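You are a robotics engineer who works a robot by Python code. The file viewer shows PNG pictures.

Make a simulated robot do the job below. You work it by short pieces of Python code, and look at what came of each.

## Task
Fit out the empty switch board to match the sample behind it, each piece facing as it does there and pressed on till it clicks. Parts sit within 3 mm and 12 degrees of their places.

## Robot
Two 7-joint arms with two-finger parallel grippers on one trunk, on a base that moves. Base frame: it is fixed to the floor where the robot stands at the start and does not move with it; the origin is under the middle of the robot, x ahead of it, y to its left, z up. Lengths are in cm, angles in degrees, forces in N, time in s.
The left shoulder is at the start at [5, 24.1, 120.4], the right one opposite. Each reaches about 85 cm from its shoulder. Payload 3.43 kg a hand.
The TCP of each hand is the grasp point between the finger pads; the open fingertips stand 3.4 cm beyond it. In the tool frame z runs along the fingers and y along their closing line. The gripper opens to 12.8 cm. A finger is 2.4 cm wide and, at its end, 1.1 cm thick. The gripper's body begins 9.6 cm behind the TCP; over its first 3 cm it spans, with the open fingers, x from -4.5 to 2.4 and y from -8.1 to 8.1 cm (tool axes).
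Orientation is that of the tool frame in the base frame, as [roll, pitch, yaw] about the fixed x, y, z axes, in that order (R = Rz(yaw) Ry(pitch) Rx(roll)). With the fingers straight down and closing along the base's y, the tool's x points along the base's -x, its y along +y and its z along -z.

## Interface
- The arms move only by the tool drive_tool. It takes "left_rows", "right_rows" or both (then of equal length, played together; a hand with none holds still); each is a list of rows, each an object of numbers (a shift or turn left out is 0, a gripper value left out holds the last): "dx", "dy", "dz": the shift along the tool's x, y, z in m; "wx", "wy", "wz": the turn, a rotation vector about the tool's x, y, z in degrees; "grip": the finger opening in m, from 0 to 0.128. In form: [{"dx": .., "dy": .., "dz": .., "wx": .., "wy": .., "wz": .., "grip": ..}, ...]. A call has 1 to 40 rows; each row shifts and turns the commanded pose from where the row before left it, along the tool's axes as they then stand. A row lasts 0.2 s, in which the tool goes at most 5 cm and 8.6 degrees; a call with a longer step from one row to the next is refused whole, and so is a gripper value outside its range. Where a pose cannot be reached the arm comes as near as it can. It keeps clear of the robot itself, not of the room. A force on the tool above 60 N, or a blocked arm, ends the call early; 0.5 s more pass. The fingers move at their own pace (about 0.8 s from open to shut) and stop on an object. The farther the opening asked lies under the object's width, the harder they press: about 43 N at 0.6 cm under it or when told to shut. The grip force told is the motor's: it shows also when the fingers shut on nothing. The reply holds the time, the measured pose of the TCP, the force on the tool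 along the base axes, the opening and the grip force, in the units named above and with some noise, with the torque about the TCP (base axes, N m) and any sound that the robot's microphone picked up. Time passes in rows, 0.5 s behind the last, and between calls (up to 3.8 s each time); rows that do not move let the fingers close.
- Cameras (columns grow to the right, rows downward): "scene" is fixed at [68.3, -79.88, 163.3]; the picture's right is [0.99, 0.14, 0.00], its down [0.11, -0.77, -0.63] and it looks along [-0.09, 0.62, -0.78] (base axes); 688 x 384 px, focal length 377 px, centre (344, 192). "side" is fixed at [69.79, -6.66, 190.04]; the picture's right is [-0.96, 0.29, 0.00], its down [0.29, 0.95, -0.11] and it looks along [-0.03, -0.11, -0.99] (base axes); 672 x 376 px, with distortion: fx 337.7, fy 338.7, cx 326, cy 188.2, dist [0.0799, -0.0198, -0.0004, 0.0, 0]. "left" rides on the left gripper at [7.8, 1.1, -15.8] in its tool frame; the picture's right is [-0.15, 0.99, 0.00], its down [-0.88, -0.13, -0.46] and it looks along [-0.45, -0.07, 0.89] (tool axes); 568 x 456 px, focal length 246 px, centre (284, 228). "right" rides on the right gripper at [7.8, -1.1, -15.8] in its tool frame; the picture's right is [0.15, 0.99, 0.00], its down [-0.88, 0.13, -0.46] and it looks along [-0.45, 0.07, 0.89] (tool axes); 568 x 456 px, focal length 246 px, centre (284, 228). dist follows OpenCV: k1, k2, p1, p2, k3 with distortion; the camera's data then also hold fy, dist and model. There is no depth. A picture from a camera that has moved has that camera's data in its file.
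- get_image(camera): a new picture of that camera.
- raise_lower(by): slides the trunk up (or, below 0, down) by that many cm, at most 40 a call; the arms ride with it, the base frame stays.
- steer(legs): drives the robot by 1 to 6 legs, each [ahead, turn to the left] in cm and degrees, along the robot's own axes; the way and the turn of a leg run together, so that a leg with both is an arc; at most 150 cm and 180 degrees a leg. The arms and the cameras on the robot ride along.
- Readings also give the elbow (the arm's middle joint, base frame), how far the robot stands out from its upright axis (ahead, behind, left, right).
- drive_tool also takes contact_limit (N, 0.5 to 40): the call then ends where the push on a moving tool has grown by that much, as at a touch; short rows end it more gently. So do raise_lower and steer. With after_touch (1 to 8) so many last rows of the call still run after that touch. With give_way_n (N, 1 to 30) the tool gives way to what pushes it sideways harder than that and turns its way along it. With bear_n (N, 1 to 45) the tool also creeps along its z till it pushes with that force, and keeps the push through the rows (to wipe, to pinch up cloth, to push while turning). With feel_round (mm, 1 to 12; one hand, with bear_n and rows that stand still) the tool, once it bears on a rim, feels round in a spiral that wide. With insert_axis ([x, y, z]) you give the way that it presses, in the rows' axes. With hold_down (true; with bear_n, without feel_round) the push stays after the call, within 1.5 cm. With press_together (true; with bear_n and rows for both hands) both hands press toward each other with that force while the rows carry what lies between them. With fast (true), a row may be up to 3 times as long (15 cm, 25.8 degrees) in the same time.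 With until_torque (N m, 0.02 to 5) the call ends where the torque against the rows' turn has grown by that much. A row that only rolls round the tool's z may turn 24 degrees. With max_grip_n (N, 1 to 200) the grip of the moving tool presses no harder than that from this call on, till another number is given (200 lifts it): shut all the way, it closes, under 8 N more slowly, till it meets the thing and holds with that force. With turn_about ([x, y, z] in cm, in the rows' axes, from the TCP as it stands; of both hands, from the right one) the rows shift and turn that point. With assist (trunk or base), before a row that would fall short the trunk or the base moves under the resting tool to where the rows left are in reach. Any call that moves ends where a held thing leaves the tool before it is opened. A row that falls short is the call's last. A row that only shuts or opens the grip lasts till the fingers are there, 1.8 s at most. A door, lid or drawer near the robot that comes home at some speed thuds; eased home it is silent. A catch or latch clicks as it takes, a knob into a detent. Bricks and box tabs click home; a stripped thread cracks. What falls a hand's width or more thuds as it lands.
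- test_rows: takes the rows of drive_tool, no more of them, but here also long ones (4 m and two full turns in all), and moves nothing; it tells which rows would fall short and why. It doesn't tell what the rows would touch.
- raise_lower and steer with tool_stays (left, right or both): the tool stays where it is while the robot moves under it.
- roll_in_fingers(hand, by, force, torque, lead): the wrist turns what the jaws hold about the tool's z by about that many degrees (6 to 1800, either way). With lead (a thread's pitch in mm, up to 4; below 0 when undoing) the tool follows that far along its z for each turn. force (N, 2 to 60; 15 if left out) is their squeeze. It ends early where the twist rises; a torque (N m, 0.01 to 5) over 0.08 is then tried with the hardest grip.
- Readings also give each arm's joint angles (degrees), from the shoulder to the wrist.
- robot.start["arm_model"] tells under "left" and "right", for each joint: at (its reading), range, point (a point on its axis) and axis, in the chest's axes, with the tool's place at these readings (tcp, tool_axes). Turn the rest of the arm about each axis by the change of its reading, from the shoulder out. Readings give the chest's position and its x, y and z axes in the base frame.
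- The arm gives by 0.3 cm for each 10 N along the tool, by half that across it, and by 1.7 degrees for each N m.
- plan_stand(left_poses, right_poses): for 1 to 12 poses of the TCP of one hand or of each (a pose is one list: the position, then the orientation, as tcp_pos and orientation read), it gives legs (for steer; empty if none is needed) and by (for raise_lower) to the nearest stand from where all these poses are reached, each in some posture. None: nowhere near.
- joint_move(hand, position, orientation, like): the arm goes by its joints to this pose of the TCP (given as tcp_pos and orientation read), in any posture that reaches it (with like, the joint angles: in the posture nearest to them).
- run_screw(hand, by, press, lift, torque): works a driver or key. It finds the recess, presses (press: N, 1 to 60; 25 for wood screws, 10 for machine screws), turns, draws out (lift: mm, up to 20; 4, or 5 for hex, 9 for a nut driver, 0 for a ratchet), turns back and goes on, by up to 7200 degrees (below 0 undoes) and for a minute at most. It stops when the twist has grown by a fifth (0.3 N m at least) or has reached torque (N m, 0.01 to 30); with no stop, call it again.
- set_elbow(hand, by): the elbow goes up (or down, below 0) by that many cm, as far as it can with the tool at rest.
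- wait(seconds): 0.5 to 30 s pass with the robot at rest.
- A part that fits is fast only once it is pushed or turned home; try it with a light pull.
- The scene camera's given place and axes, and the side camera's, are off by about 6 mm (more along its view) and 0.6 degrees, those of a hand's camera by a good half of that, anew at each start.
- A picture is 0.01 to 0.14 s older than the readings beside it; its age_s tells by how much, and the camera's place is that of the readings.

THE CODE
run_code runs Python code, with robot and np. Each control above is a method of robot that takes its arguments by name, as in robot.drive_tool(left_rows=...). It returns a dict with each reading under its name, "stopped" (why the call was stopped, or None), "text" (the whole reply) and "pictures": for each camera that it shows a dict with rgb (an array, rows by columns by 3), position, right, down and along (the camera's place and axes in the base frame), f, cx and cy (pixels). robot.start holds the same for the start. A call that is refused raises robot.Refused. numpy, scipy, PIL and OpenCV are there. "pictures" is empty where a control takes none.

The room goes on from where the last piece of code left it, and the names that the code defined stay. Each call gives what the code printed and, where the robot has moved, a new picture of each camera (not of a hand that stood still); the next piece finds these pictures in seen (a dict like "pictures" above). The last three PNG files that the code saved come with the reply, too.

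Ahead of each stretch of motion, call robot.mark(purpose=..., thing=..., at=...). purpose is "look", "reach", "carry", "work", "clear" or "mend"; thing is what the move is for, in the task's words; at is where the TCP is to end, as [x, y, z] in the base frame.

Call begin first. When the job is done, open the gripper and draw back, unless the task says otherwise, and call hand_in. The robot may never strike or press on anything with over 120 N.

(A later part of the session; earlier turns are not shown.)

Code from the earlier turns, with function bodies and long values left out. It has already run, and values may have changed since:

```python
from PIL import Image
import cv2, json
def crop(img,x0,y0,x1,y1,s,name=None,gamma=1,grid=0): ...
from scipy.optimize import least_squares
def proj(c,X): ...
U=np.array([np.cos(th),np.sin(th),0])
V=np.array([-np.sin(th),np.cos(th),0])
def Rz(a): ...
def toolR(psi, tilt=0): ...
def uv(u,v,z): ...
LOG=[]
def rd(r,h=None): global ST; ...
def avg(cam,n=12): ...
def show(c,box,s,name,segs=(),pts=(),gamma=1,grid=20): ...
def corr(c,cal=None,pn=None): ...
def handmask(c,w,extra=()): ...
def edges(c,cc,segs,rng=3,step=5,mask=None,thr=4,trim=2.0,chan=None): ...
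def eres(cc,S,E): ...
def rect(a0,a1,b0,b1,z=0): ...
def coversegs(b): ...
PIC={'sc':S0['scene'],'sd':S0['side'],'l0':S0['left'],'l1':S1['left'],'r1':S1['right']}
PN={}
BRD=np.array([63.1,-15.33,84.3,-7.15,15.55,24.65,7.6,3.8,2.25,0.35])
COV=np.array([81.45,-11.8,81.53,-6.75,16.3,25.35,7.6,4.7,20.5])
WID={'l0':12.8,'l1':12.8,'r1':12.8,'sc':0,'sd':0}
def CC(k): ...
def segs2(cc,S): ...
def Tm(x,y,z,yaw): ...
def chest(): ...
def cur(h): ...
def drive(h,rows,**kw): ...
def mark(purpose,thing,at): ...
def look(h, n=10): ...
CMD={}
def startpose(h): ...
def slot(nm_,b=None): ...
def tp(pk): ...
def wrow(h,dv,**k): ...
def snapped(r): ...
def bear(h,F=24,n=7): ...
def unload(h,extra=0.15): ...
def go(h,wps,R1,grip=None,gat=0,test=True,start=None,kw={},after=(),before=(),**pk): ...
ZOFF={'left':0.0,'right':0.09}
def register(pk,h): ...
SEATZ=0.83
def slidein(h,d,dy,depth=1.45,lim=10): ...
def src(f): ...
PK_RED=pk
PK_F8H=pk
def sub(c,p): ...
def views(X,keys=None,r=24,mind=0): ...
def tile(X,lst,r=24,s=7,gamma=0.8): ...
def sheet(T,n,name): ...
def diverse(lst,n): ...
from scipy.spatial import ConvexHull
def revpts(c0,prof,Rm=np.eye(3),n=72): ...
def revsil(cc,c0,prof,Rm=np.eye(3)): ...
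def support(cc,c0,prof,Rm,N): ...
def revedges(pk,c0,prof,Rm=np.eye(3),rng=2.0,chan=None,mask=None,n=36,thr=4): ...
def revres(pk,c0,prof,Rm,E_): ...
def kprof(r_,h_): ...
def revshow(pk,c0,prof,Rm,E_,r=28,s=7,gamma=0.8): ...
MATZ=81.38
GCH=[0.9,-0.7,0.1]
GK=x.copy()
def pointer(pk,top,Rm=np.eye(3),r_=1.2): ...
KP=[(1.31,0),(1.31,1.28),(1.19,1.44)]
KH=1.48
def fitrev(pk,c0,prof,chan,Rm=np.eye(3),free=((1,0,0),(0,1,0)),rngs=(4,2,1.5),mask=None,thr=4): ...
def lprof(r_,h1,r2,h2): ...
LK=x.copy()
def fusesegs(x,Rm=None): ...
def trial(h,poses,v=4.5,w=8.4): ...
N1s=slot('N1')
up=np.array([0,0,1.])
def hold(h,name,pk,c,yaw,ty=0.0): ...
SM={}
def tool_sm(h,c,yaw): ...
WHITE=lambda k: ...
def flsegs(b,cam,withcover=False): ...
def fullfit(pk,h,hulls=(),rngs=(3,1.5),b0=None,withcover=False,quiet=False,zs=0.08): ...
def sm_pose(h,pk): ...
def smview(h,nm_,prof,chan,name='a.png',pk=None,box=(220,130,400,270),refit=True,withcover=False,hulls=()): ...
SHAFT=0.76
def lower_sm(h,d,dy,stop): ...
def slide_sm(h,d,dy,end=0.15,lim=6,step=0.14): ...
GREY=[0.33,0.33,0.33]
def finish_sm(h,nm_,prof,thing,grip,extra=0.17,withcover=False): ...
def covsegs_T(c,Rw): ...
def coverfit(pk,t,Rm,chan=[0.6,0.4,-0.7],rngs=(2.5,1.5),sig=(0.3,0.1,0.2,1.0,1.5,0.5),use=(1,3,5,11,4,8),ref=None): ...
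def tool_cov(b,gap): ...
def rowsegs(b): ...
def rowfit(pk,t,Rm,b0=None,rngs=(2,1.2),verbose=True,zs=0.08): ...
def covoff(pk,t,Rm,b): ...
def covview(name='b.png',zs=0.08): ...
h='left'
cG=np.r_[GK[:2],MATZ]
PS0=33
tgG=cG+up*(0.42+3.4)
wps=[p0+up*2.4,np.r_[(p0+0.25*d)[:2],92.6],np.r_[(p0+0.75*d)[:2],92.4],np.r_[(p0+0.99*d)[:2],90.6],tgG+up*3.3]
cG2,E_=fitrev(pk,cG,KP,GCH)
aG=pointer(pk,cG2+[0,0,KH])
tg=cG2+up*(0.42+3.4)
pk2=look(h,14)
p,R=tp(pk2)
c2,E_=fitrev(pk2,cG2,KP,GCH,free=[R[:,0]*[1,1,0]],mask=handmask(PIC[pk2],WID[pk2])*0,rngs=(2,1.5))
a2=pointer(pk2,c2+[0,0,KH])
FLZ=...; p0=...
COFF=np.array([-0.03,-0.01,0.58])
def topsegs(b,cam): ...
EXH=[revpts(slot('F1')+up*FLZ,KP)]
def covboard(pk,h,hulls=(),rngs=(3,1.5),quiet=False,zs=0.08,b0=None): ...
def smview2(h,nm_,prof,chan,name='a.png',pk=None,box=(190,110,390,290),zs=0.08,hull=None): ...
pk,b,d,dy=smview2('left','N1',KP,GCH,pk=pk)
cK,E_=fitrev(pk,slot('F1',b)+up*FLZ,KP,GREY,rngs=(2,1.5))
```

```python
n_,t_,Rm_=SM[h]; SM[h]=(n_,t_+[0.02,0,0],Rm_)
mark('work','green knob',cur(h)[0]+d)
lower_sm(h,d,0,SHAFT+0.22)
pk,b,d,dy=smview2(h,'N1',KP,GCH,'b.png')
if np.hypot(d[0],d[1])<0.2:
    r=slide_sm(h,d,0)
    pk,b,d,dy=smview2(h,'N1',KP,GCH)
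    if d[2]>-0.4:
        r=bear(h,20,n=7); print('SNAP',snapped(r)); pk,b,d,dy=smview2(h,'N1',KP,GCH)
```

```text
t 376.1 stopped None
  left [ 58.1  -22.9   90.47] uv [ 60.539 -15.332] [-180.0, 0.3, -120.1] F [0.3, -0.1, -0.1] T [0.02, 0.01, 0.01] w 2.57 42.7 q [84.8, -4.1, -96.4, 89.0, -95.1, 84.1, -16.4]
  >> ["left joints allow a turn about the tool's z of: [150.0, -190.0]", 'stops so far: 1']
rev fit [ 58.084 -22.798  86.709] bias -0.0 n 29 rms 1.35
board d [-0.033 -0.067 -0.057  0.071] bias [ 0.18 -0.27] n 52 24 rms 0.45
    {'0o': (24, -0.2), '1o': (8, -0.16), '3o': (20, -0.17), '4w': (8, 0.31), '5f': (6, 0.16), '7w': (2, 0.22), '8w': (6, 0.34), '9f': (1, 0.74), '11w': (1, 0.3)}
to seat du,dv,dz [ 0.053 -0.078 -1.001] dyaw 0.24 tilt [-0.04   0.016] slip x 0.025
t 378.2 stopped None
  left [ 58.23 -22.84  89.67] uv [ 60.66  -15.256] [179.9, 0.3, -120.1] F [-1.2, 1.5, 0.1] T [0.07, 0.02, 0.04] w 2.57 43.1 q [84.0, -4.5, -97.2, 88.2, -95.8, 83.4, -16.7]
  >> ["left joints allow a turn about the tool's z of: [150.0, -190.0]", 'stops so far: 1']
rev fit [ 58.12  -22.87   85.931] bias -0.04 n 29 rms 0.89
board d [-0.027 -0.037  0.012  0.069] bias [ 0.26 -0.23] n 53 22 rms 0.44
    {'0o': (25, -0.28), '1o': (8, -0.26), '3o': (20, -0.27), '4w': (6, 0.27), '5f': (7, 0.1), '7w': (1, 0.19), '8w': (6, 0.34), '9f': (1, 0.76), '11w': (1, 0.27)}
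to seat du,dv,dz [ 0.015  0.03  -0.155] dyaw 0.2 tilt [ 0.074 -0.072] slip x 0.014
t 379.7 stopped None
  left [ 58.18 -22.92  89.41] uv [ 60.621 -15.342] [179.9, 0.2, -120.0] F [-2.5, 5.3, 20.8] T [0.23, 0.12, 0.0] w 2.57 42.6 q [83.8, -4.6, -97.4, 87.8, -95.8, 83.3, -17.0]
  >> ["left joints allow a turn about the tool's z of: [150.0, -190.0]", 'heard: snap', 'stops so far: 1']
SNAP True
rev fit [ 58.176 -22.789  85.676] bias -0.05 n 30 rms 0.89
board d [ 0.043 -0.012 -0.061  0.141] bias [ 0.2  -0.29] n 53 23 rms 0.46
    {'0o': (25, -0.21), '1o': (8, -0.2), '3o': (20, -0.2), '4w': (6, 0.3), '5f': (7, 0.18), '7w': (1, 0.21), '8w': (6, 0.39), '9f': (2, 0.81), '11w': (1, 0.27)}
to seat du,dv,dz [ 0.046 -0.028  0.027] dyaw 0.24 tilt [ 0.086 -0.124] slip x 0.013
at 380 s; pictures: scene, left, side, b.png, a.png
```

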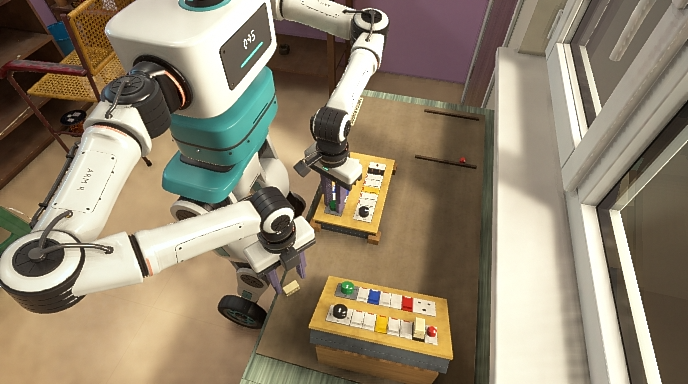

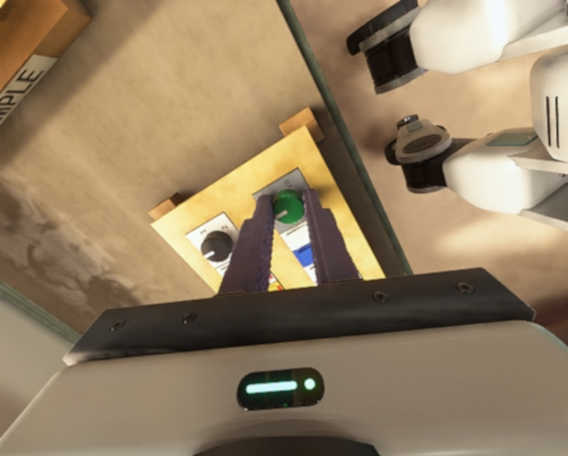

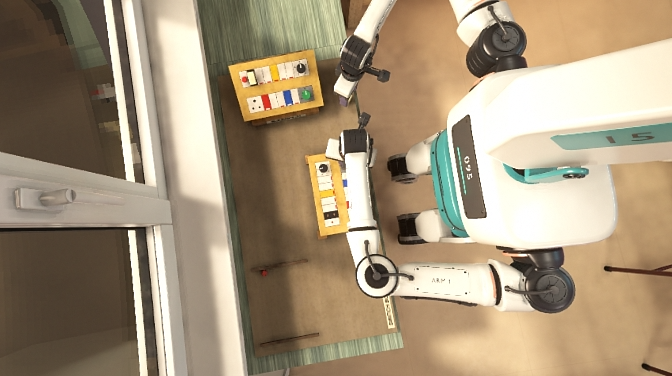

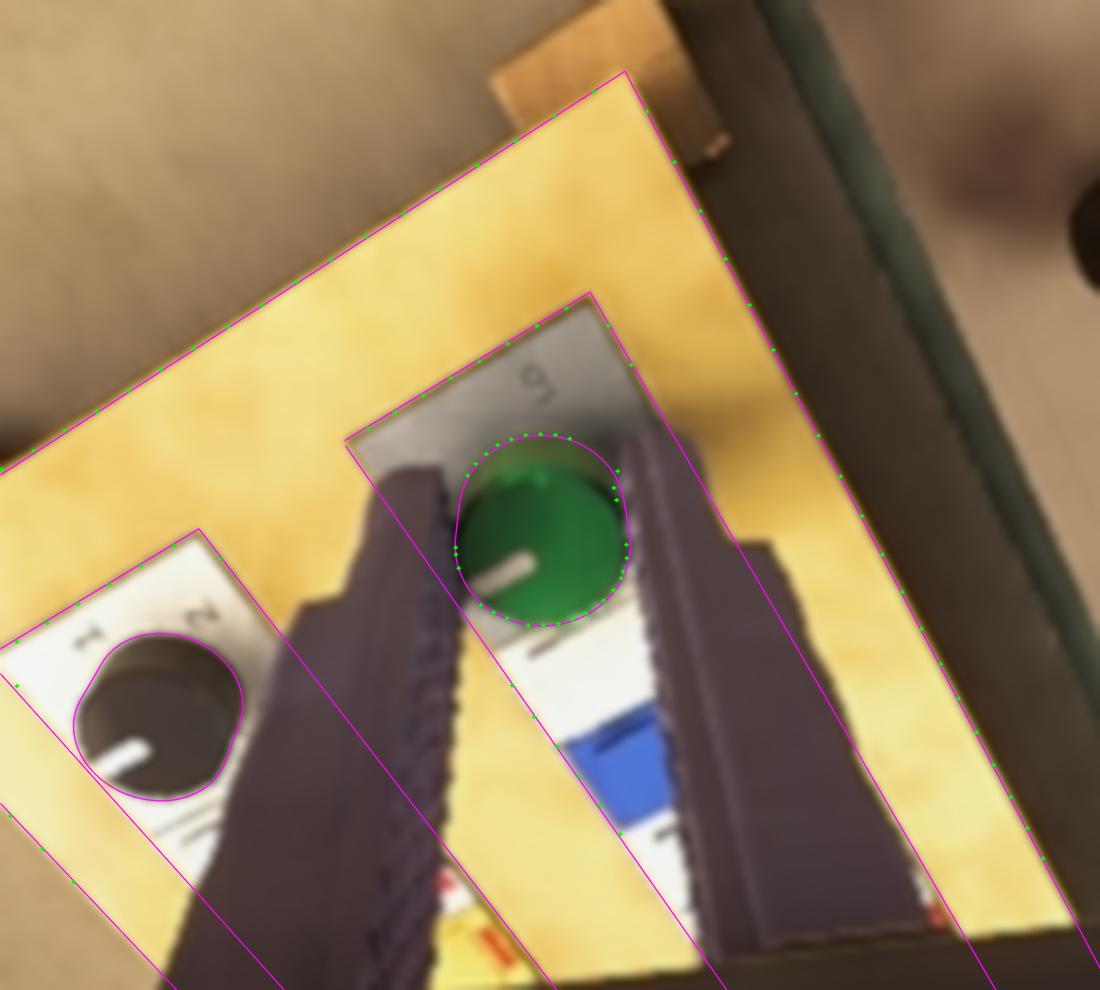

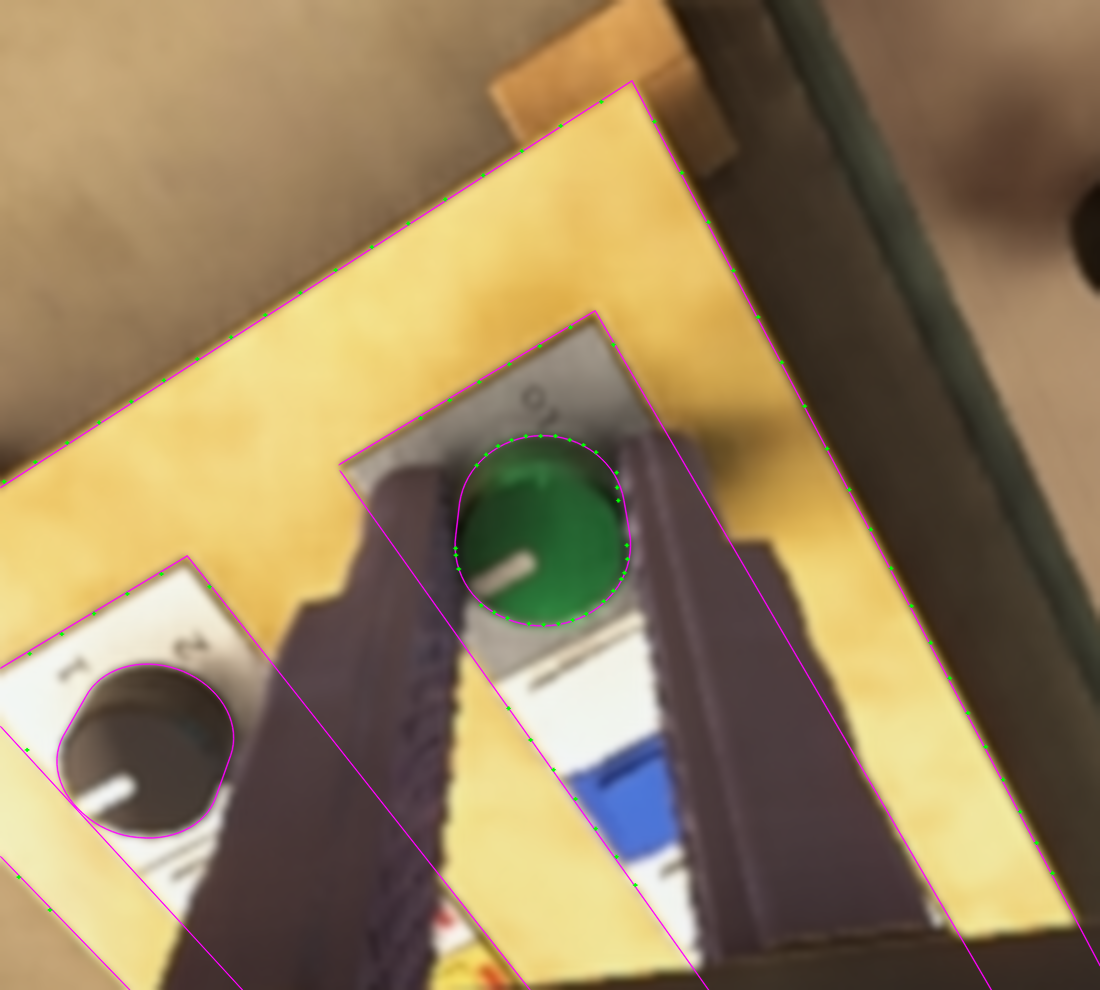

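```python
def finish2(h,hull,thing,grip,extra=0.3):
    def rel():
        pk=look(h,8); c,Rw=sm_pose(h,pk); b=covboard(pk,h,[hull@Rw.T+c],quiet=True,zs=0.5)[0]; return c[2]-b[2]
    z0=rel(); unload(h,extra); z1=rel(); print('  rose against the board by',round(z1-z0,3))
    if z1-z0>0.12: print('CAME LOOSE?'); return False
    SM.pop(h); mark('clear',thing,cur(h)[0]+up*3); drive(h,[{'grip':grip/100}]); CMD[h]=cur(h); return True
ok=finish2(h,revpts(np.zeros(3),KP),'green knob',3.8,extra=0.26)
EXH.append(revpts(slot('N1')+up*FLZ,KP))
# rod geometry
LP_=[(0.87,0),(0.87,0.92),(0.56,1.25)]; cL=np.r_[LK[:2],MATZ]
keys=['l36','l20','l12','r96','l2',PK_F8H,PK_RED]
T=[]
for k_ in keys:
    cc=CC(k_); u_=proj(cc,cL+up*0.6); S=revsil(cc,cL,LP_); segs=list(zip(S,np.roll(S,1,0)))
    for v_,z_ in ((11.6,82.2),(12.4,82.2),(12.4,81.38)):
        segs.append(tuple(proj(cc,np.array([uv(86,v_,z_),uv(96,v_,z_)]))))
    a=show(PIC[k_],(u_[0]-36,u_[1]-36,u_[0]+36,u_[1]+36),6,None,segs,gamma=0.65,grid=0); o=np.zeros((438,438,3),np.uint8); o[:a.shape[0],:a.shape[1]]=a; cv2.putText(o,k_,(4,14),0,0.5,(0,255,255),1); T.append(o)
sheet(T,4,'a.png')
```

```text
t 380.6 stopped None
  left [ 58.21 -23.03  89.69] uv [ 60.664 -15.447] [180.0, 0.1, -120.0] F [-2.2, 1.7, -1.1] T [0.06, 0.08, 0.02] w 2.57 43.2 q [84.1, -4.4, -97.2, 88.2, -95.7, 83.4, -16.8]
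  >> ["left joints allow a turn about the tool's z of: [150.0, -190.0]", 'heard: pop', 'stops so far: 1']
  pull force [-2.2, 1.7, -1.1]
moving picture 0.18997885
  rose against the board by 0.188
CAME LOOSE?
at 381 s; pictures: scene, side, a.png
```

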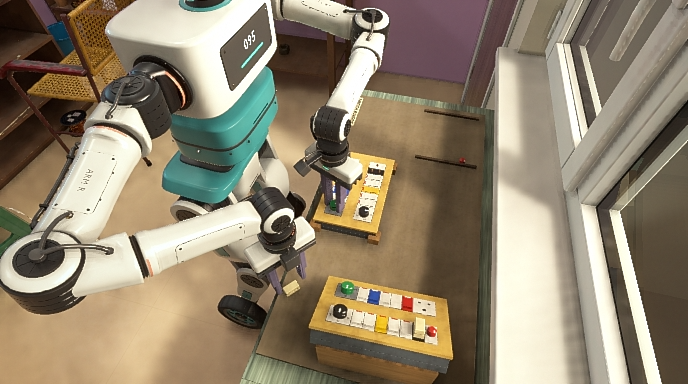

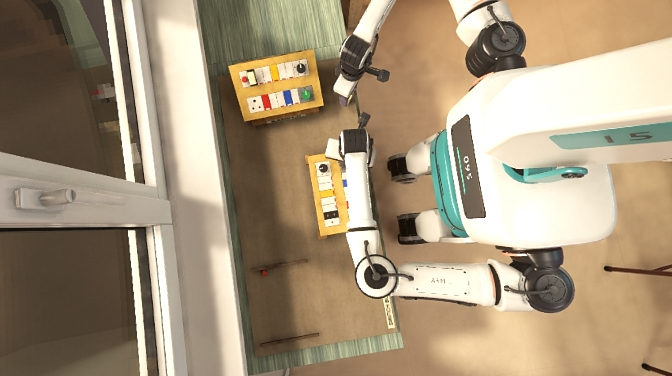

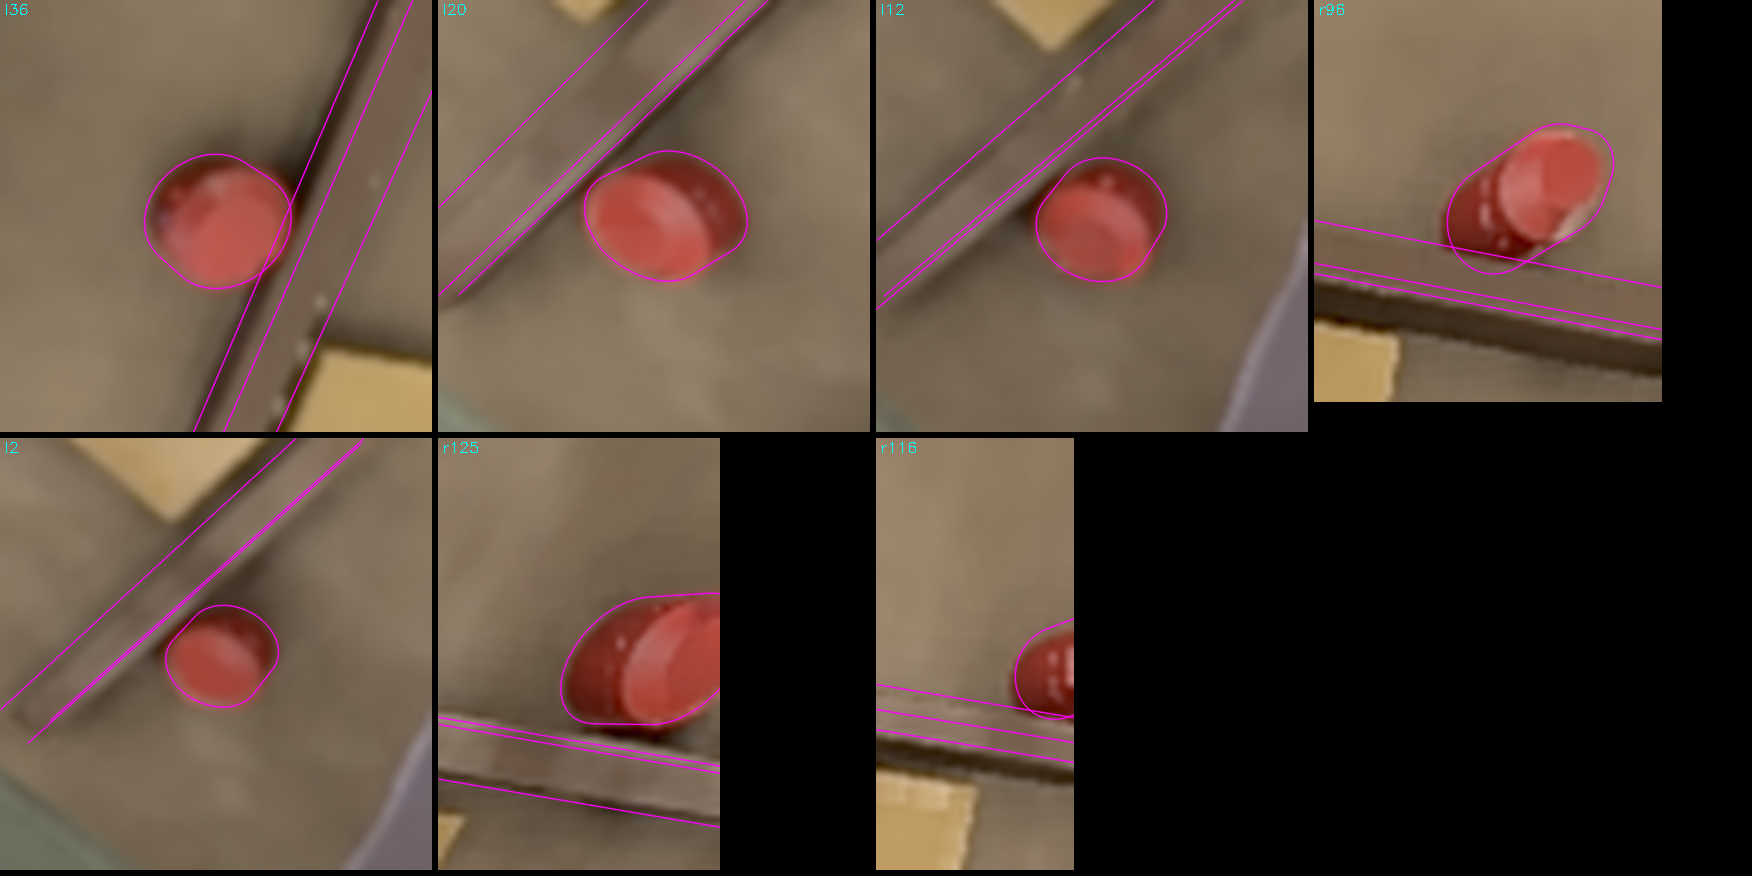

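```python
for l_ in LOG:
    hs=[x for x in l_['text'].split('\n') if x.startswith('heard')]
    if hs: print(l_.get('t'),hs)
EXH.pop()
pkA=[k_ for k_ in PIC if k_[0]=='l'][-3]
pk,b,d,dy=smview2(h,'N1',KP,GCH,'b.png',zs=0.2)
Image.fromarray(np.hstack([crop(PIC[k_]['rgb'],200,120,360,280,5) for k_ in (pkA,pk)])).save('a.png'); print(pkA,pk)
```

```text
83.9 ['heard: snap']
106.1 ['heard: snap']
113.0 ['heard: snap']
118.6 ['heard: snap']
133.2 ['heard: snap']
151.8 ['heard: snap']
170.7 ['heard: snap']
194.6 ['heard: snap']
212.3 ['heard: snap']
238.4 ['heard: snap']
257.2 ['heard: snap']
272.5 ['heard: snap']
290.2 ['heard: snap']
308.1 ['heard: snap']
326.0 ['heard: snap']
342.9 ['heard: snap']
362.2 ['heard: snap']
379.7 ['heard: snap']
380.6 ['heard: pop']
rev fit [ 58.282 -22.838  85.99 ] bias -0.01 n 30 rms 0.91
board d [ 0.109 -0.009  0.05   0.138] bias [ 0.26 -0.26] n 53 24 rms 0.45
    {'0o': (25, -0.28), '1o': (8, -0.28), '3o': (20, -0.27), '4w': (6, 0.27), '5f': (7, 0.14), '7w': (2, 0.16), '8w': (6, 0.39), '9f': (2, 0.68), '11w': (1, 0.26)}
to seat du,dv,dz [-0.002  0.015 -0.176] dyaw 0.21 tilt [ 0.042 -0.048] slip x 0.018
l156 l159
at 381 s; pictures: b.png, a.png
```

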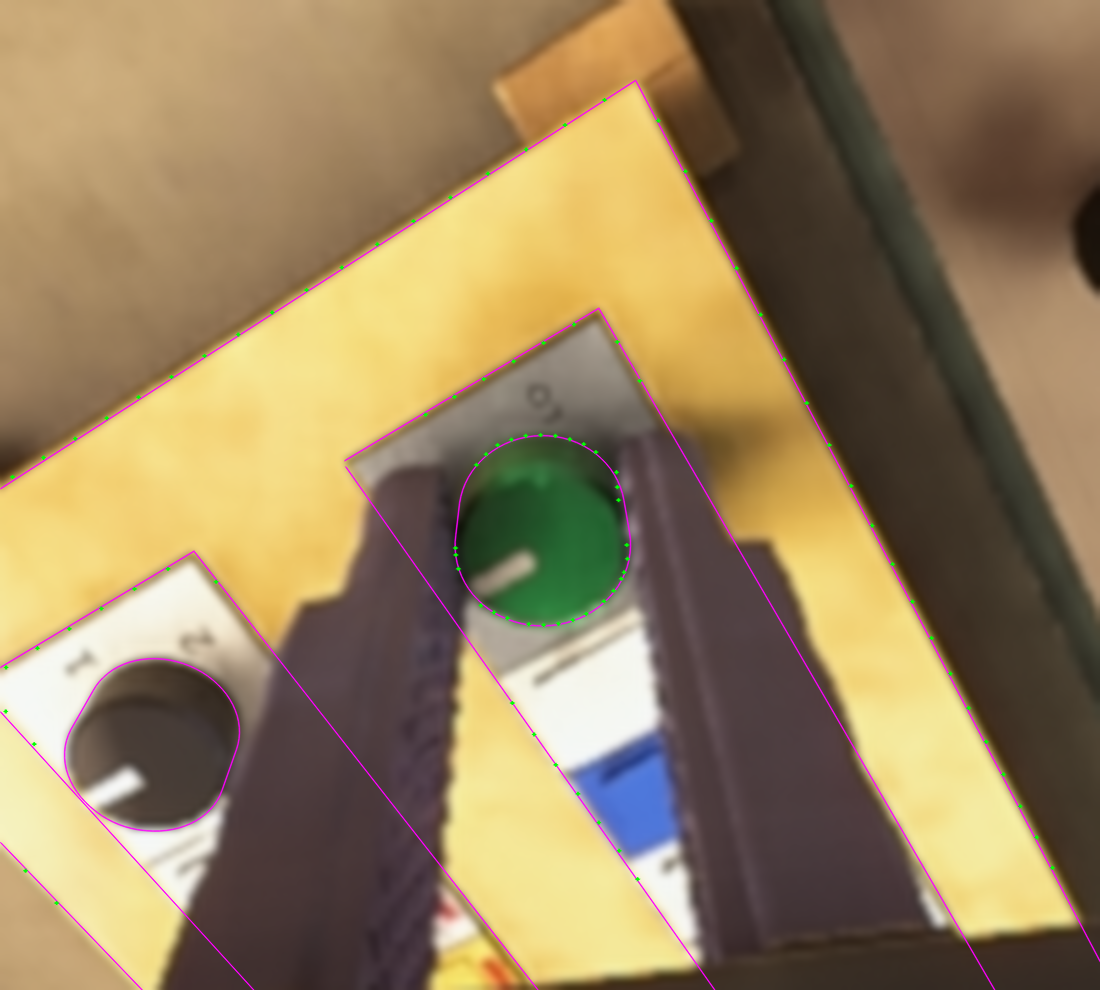

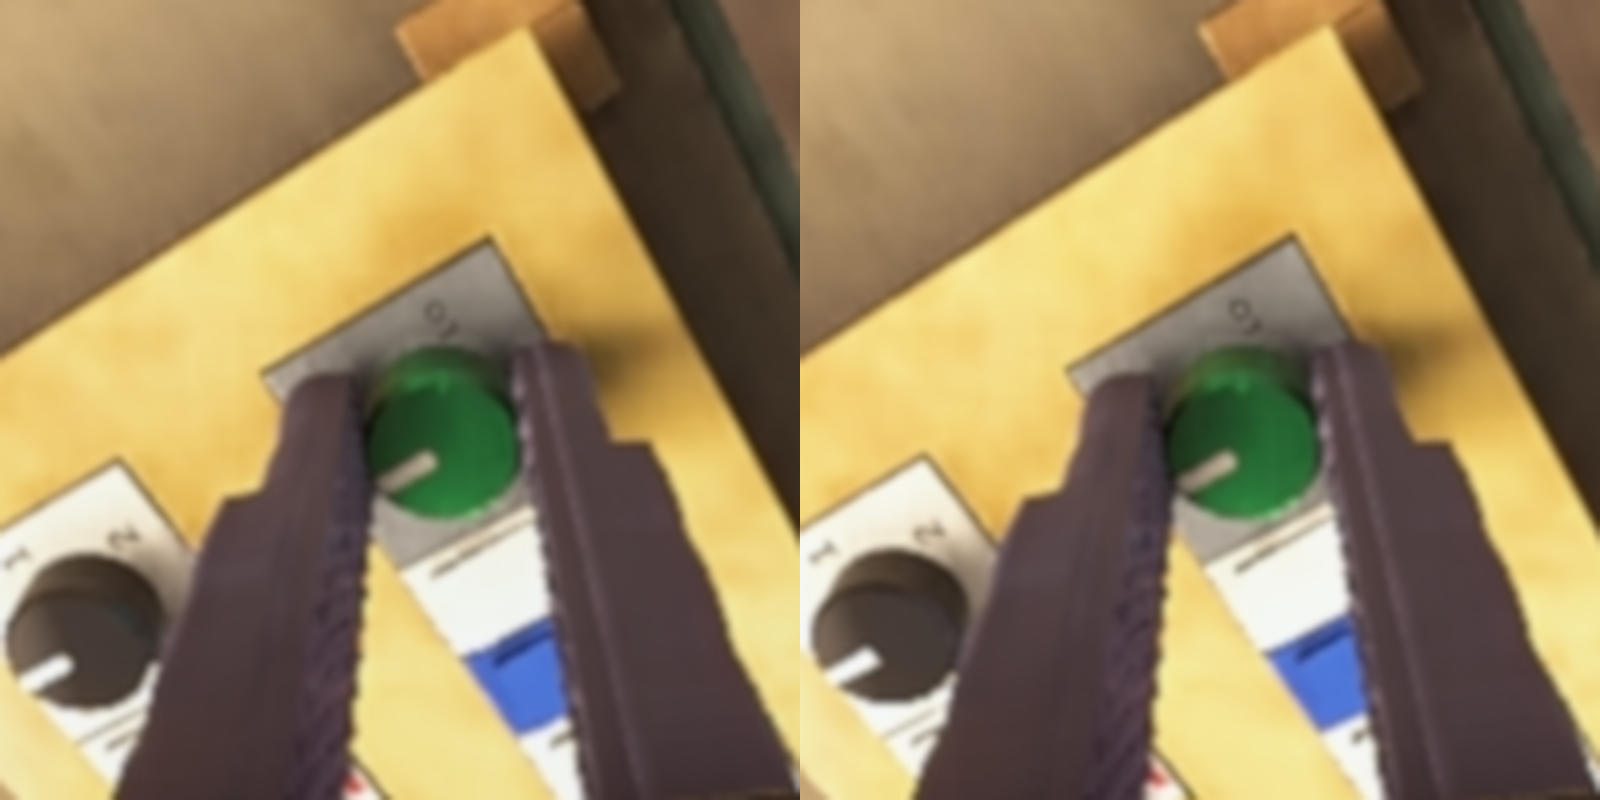

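```python
mark('mend','green knob',cur(h)[0]+d)
rows=[wrow(h,[0,0,0.45]),wrow(h,[0,0,0.5]),{}]; r=drive(h,rows); CMD[h]=cur(h)
pk,b,d,dy=smview2(h,'N1',KP,GCH,'b.png')
if np.hypot(d[0],d[1])<0.25:
    r=slide_sm(h,d,0,end=0.1,step=0.18)
    pk,b,d,dy=smview2(h,'N1',KP,GCH)
    if d[2]>-0.4:
        r=bear(h,26,n=8); print('SNAP',snapped(r),r['text']); pk,b,d,dy=smview2(h,'N1',KP,GCH)
```

```text
t 382.3 stopped None
  left [ 58.02 -22.88  90.52] uv [ 60.457 -15.322] [179.9, 0.1, -120.0] F [0.5, 0.2, -0.6] T [0.0, -0.03, 0.01] w 2.57 42.8 q [84.9, -4.2, -96.4, 89.0, -95.1, 84.1, -16.4]
  >> ["left joints allow a turn about the tool's z of: [150.0, -190.0]", 'stops so far: 1']
rev fit [ 58.195 -22.808  86.714] bias 0.01 n 29 rms 1.29
board d [ 0.067 -0.013 -0.089  0.197] bias [ 0.18 -0.24] n 52 23 rms 0.48
    {'0o': (24, -0.2), '1o': (8, -0.14), '3o': (20, -0.18), '4w': (7, 0.31), '5f': (6, 0.07), '7w': (2, 0.28), '8w': (6, 0.27), '9f': (1, 0.76), '11w': (1, 0.31)}
to seat du,dv,dz [ 0.051 -0.024 -1.039] dyaw 0.2 tilt [ 0.001 -0.056] slip x 0.026
t 384.1 stopped None
  left [ 58.16 -22.95  89.61] uv [ 60.605 -15.374] [179.9, 0.1, -120.0] F [-0.7, -0.9, -0.4] T [0.03, 0.0, 0.05] w 2.57 43.5 q [84.0, -4.3, -97.3, 88.5, -95.9, 83.3, -16.6]
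  >> ["left joints allow a turn about the tool's z of: [150.0, -190.0]", 'stops so far: 1']
rev fit [ 58.13  -22.772  85.943] bias -0.04 n 29 rms 0.92
board d [-0.04   0.045  0.026  0.21 ] bias [ 0.27 -0.21] n 53 23 rms 0.47
    {'0o': (25, -0.3), '1o': (8, -0.27), '3o': (20, -0.28), '4w': (6, 0.27), '5f': (7, 0.08), '7w': (2, 0.13), '8w': (6, 0.33), '9f': (1, 0.78), '11w': (1, 0.26)}
to seat du,dv,dz [ 0.013  0.    -0.152] dyaw 0.19 tilt [ 0.077 -0.003] slip x 0.015
t 385.9 stopped None
  left [ 58.12 -22.89  89.45] uv [ 60.557 -15.319] [179.9, 0.2, -120.0] F [-1.9, 4.0, 25.8] T [0.2, 0.06, 0.03] w 2.57 42.9 q [83.8, -4.5, -97.4, 88.0, -96.0, 83.2, -16.9]
  >> ["left joints allow a turn about the tool's z of: [150.0, -190.0]", 'heard: snap', 'stops so far: 1']
SNAP True t: 385.9
left_tcp_pos: [58.12, -22.89, 89.45]
left_orientation: [179.9, 0.2, -120.0]
left_contact_force: [-1.9, 4.0, 25.8]
left_mean force: [-1.56, 3.59, 21.18]
left_wrist_torque: [0.2, 0.06, 0.03]
left_grip_width: 2.57
left_grip_force: 42.9
left_joint angles: [83.8, -4.5, -97.4, 88.0, -96.0, 83.2, -16.9]
left_elbow: [62.92, 6.61, 116.74]
right_tcp_pos: [51.16, -44.12, 88.51]
right_orientation: [179.9, 0.1, 134.4]
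right_contact_force: [1.0, -0.6, -0.8]
right_mean force: [0.11, -0.15, -0.07]
right_wrist_torque: [0.02, -0.01, 0.04]
right_grip_width: 4.95
right_grip_force: 0.1
right_joint angles: [86.0, 77.7, -104.3, 128.7, -102.2, 76.3, -91.8]
right_elbow: [28.47, -62.55, 119.78]
left joints allow a turn about the tool's z of: [150.0, -190.0]
trunk travel left (down, up): [-37.6, 2.5]
robot x, y, heading: [24.55, -6.71, -10.2]
stands out: [42.6, 28.0, 29.6, 60.4]
chest position: [24.37, -6.91, 120.47]
chest axes: [[0.9852, -0.1713, 0.0019], [0.1713, 0.9852, -0.0008], [-0.0017, 0.0011, 1.0]]
heard: snap
stops so far: 1
rev fit [ 58.304 -22.675  85.777] bias -0.05 n 28 rms 0.97
board d [0.164 0.114 0.026 0.227] bias [ 0.24 -0.24] n 53 22 rms 0.46
    {'0o': (25, -0.25), '1o': (8, -0.25), '3o': (20, -0.25), '4w': (6, 0.26), '5f': (7, 0.15), '7w': (1, 0.09), '8w': (6, 0.35), '9f': (1, 0.83), '11w': (1, 0.31)}
to seat du,dv,dz [ 0.049 -0.024  0.013] dyaw 0.24 tilt [-0.089 -0.111] slip x 0.016
at 386 s; pictures: scene, side, b.png, a.png
```

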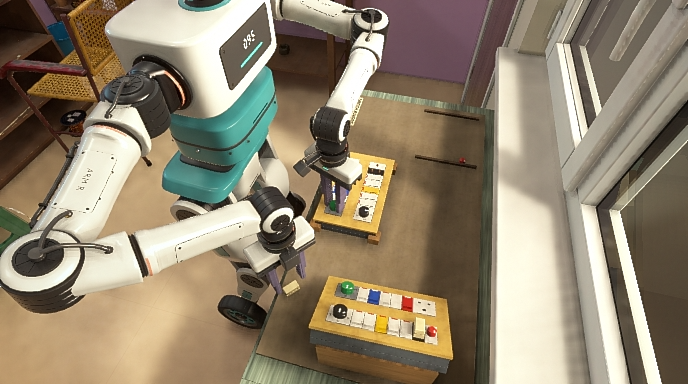

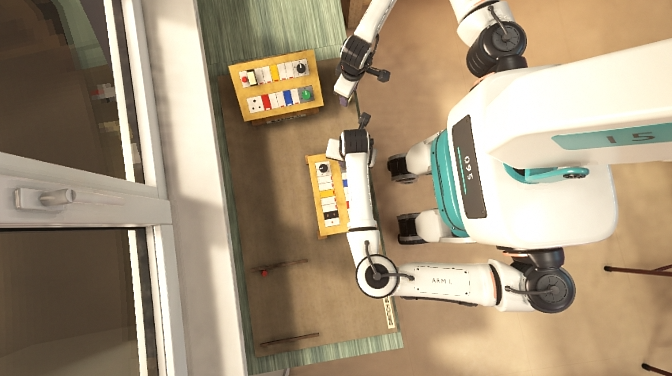

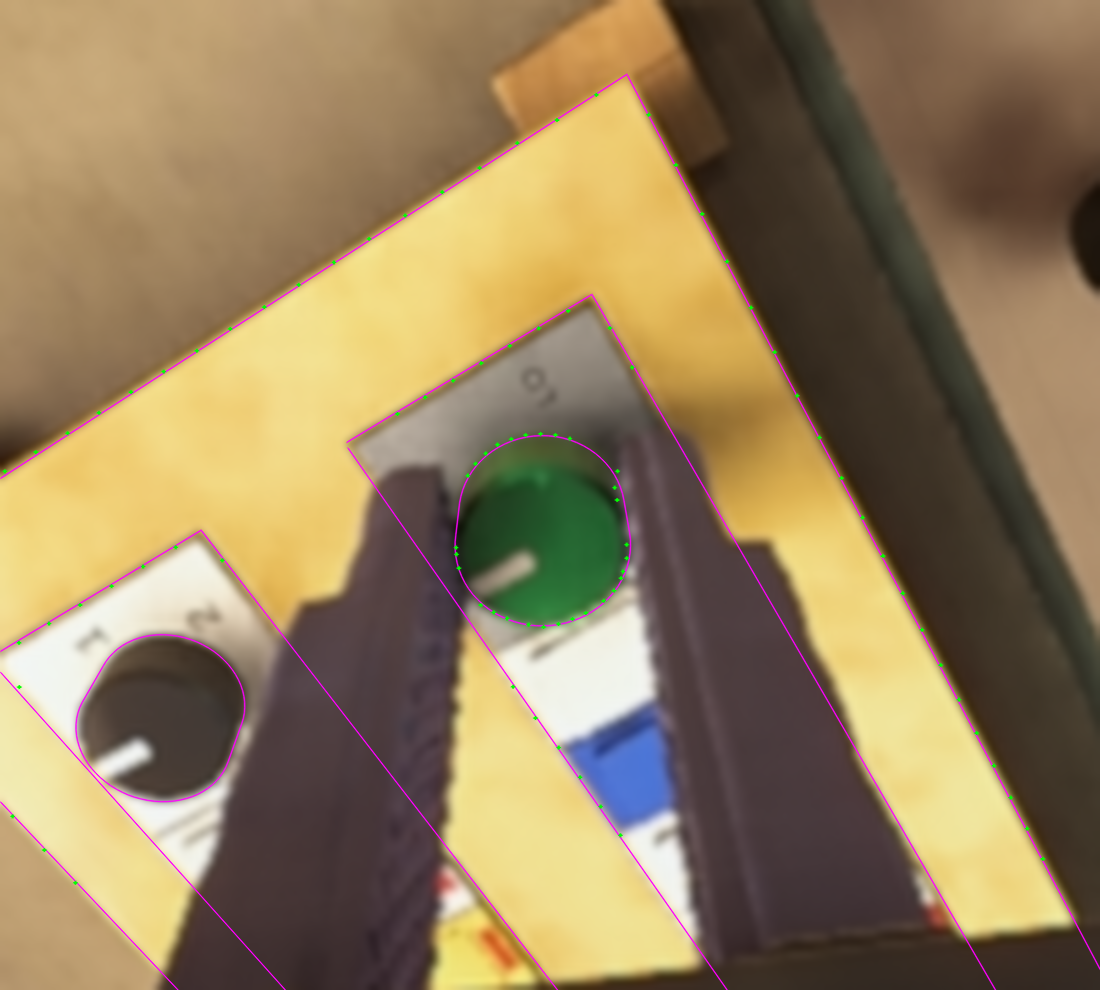

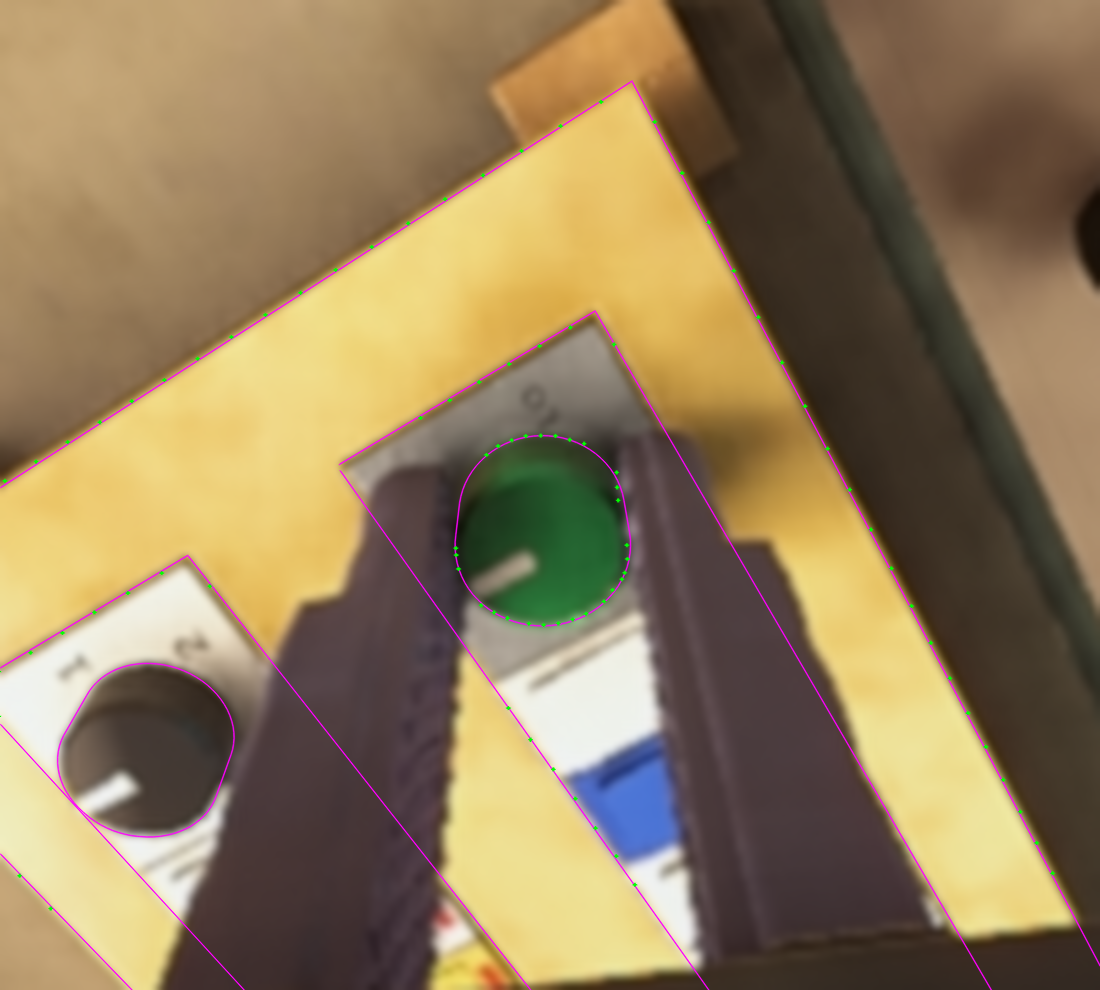

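```python
def ease(h,target=-1.5,k=0.03,maxn=6):
    """take the push off and end at a light pull"""
    F=ST[h+'_contact_force'][2]; pops=False
    for i in range(maxn):
        s=max(0.05,(F-target)*k) if F>3 else 0.07
        r=drive(h,([wrow(h,[0,0,s/2])]*2 if s>0.3 else [wrow(h,[0,0,s])])+[{},{},{}]); CMD[h]=cur(h)
        F=0.5*(r[h+'_mean force'][2]+r[h+'_contact_force'][2]); print('   step',round(s,2),'mean',r[h+'_mean force'])
        if 'heard' in r['text']: return False
        if F<target+0.3: break
    return True
mark('work','green knob',cur(h)[0])
ok=ease(h,-1.8); print(ok)
pk,b,d,dy=smview2(h,'N1',KP,GCH,zs=0.2)
```

```text
t 387.0 stopped None
  left [ 58.13 -22.9   89.45] uv [ 60.569 -15.328] [179.8, 0.1, -120.0] F [-1.3, 0.6, 8.5] T [0.09, 0.09, -0.02] w 2.57 43.1 q [83.9, -4.4, -97.4, 88.2, -95.9, 83.2, -16.8]
  >> ["left joints allow a turn about the tool's z of: [150.0, -190.0]", 'stops so far: 1']
   step 0.83 mean [-1.6, 1.46, 8.72]
t 388.1 stopped None
  left [ 58.13 -22.89  89.45] uv [ 60.567 -15.318] [179.8, 0.2, -120.0] F [-3.2, 0.0, 1.6] T [0.05, 0.07, 0.01] w 2.57 43.0 q [83.9, -4.3, -97.4, 88.3, -95.8, 83.2, -16.8]
  >> ["left joints allow a turn about the tool's z of: [150.0, -190.0]", 'stops so far: 1']
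   step 0.31 mean [-1.91, 0.31, 2.04]
t 389.0 stopped None
  left [ 58.14 -22.89  89.45] uv [ 60.577 -15.317] [179.8, 0.2, -120.0] F [-2.4, -0.7, -0.4] T [0.04, 0.08, 0.03] w 2.57 43.0 q [83.9, -4.3, -97.4, 88.3, -95.8, 83.1, -16.8]
  >> ["left joints allow a turn about the tool's z of: [150.0, -190.0]", 'stops so far: 1']
   step 0.07 mean [-2.31, -0.84, 0.22]
t 389.9 stopped None
  left [ 58.14 -22.89  89.46] uv [ 60.577 -15.317] [179.8, 0.1, -120.0] F [-2.8, -1.6, -1.2] T [0.02, 0.07, 0.02] w 2.57 43.1 q [83.9, -4.3, -97.4, 88.3, -95.8, 83.1, -16.8]
  >> ["left joints allow a turn about the tool's z of: [150.0, -190.0]", 'stops so far: 1']
   step 0.07 mean [-2.61, -1.09, -1.84]
True
rev fit [ 58.259 -22.816  85.637] bias -0.06 n 30 rms 0.96
board d [ 0.116 -0.027 -0.129  0.221] bias [ 0.24 -0.24] n 53 23 rms 0.46
    {'0o': (25, -0.25), '1o': (8, -0.24), '3o': (20, -0.25), '4w': (6, 0.27), '5f': (7, 0.07), '7w': (1, 0.13), '8w': (6, 0.35), '9f': (2, 0.76), '11w': (1, 0.34)}
to seat du,dv,dz [ 0.046 -0.02  -0.001] dyaw 0.17 tilt [ 0.227 -0.04 ] slip x 0.011
at 390 s; pictures: scene, side, a.png
```

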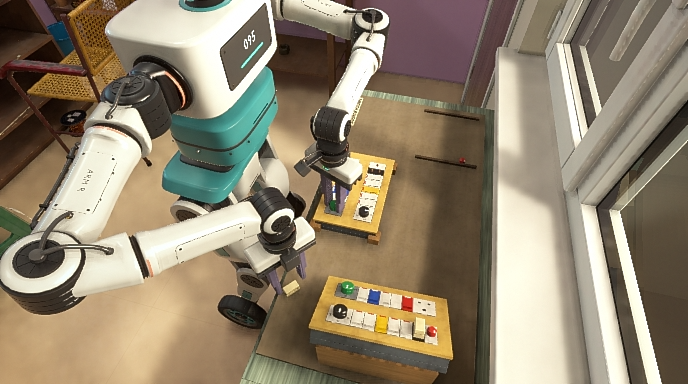

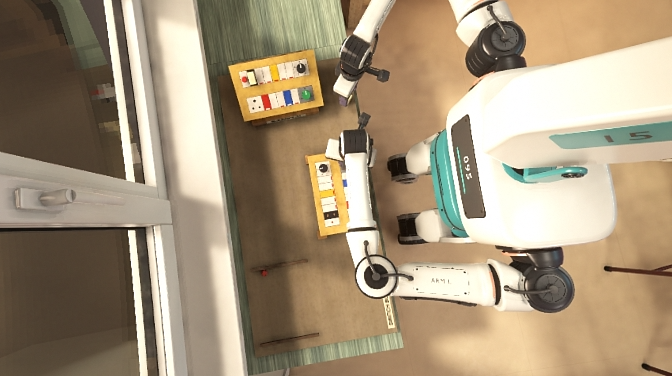

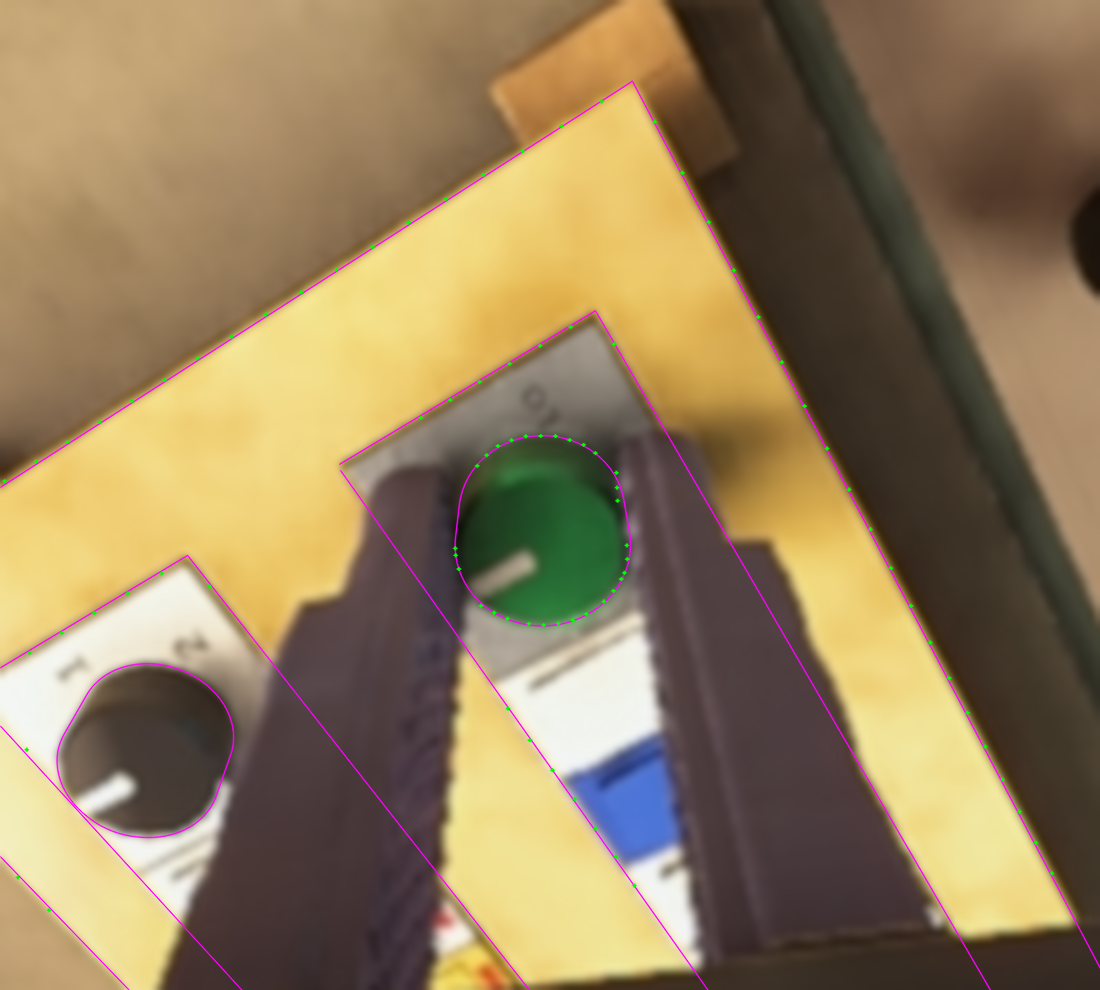

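```python
SM.pop(h); mark('clear','green knob',cur(h)[0]+up*3); r=drive(h,[{'grip':0.038}]); CMD[h]=cur(h); EXH.append(revpts(slot('N1')+up*FLZ,KP))
pk=look(h,10); cc=CC(pk); p,R=tp(pk)
a=crop(PIC[pk]['rgb'],0,240,568,456,3,gamma=0.7,grid=20)
segs=[]
for y_ in (-8.1,-6.5,6.5,8.1): segs.append(proj(cc,np.array([[2.4,y_,-9.6],[2.4,y_,-12.6]])@R.T+p))
for z_ in (-9.6,-10.6,-12.6): segs.append(proj(cc,np.array([[2.4,-8.1,z_],[2.4,8.1,z_]])@R.T+p))
show(PIC[pk],(0,240,568,456),3,'a.png',segs,gamma=0.7)
sc_=avg('scene',10); sd_=avg('side',10); T=[]
for c_ in (sc_,sd_):
    cc2=corr(c_)
    for hh in ('left','right'):
        p,R=cur(hh); u_=proj(cc2,p-12*R[:,2]); segs=[]
        for yy in (6.5,):
            Bx=np.array([[x,y,z] for x in(-4.5,2.4) for y in(-yy,yy) for z in(-9.6,-16)])@R.T+p; q=proj(cc2,Bx)
            segs+=[(q[i],q[j]) for i in range(8) for j in range(i) if bin(i^j).count('1')==1]
        a=show(c_,(u_[0]-50,u_[1]-50,u_[0]+50,u_[1]+50),7,None,segs,grid=0); o=np.zeros((710,710,3),np.uint8); o[:a.shape[0],:a.shape[1]]=a; T.append(o)
sheet(T,2,'b.png')
```

```text
t 390.9 stopped None
  left [ 58.29 -22.87  89.61] uv [ 60.723 -15.278] [179.7, 0.2, -120.0] F [-0.1, -0.1, -0.6] T [0.0, 0.0, -0.01] w 3.74 0.1 q [84.0, -4.2, -97.2, 88.2, -95.7, 83.3, -16.9]
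  >> ["left joints allow a turn about the tool's z of: [150.0, -190.0]", 'heard: pop', 'stops so far: 1']
at 391 s; pictures: scene, left, side, a.png, b.png
```

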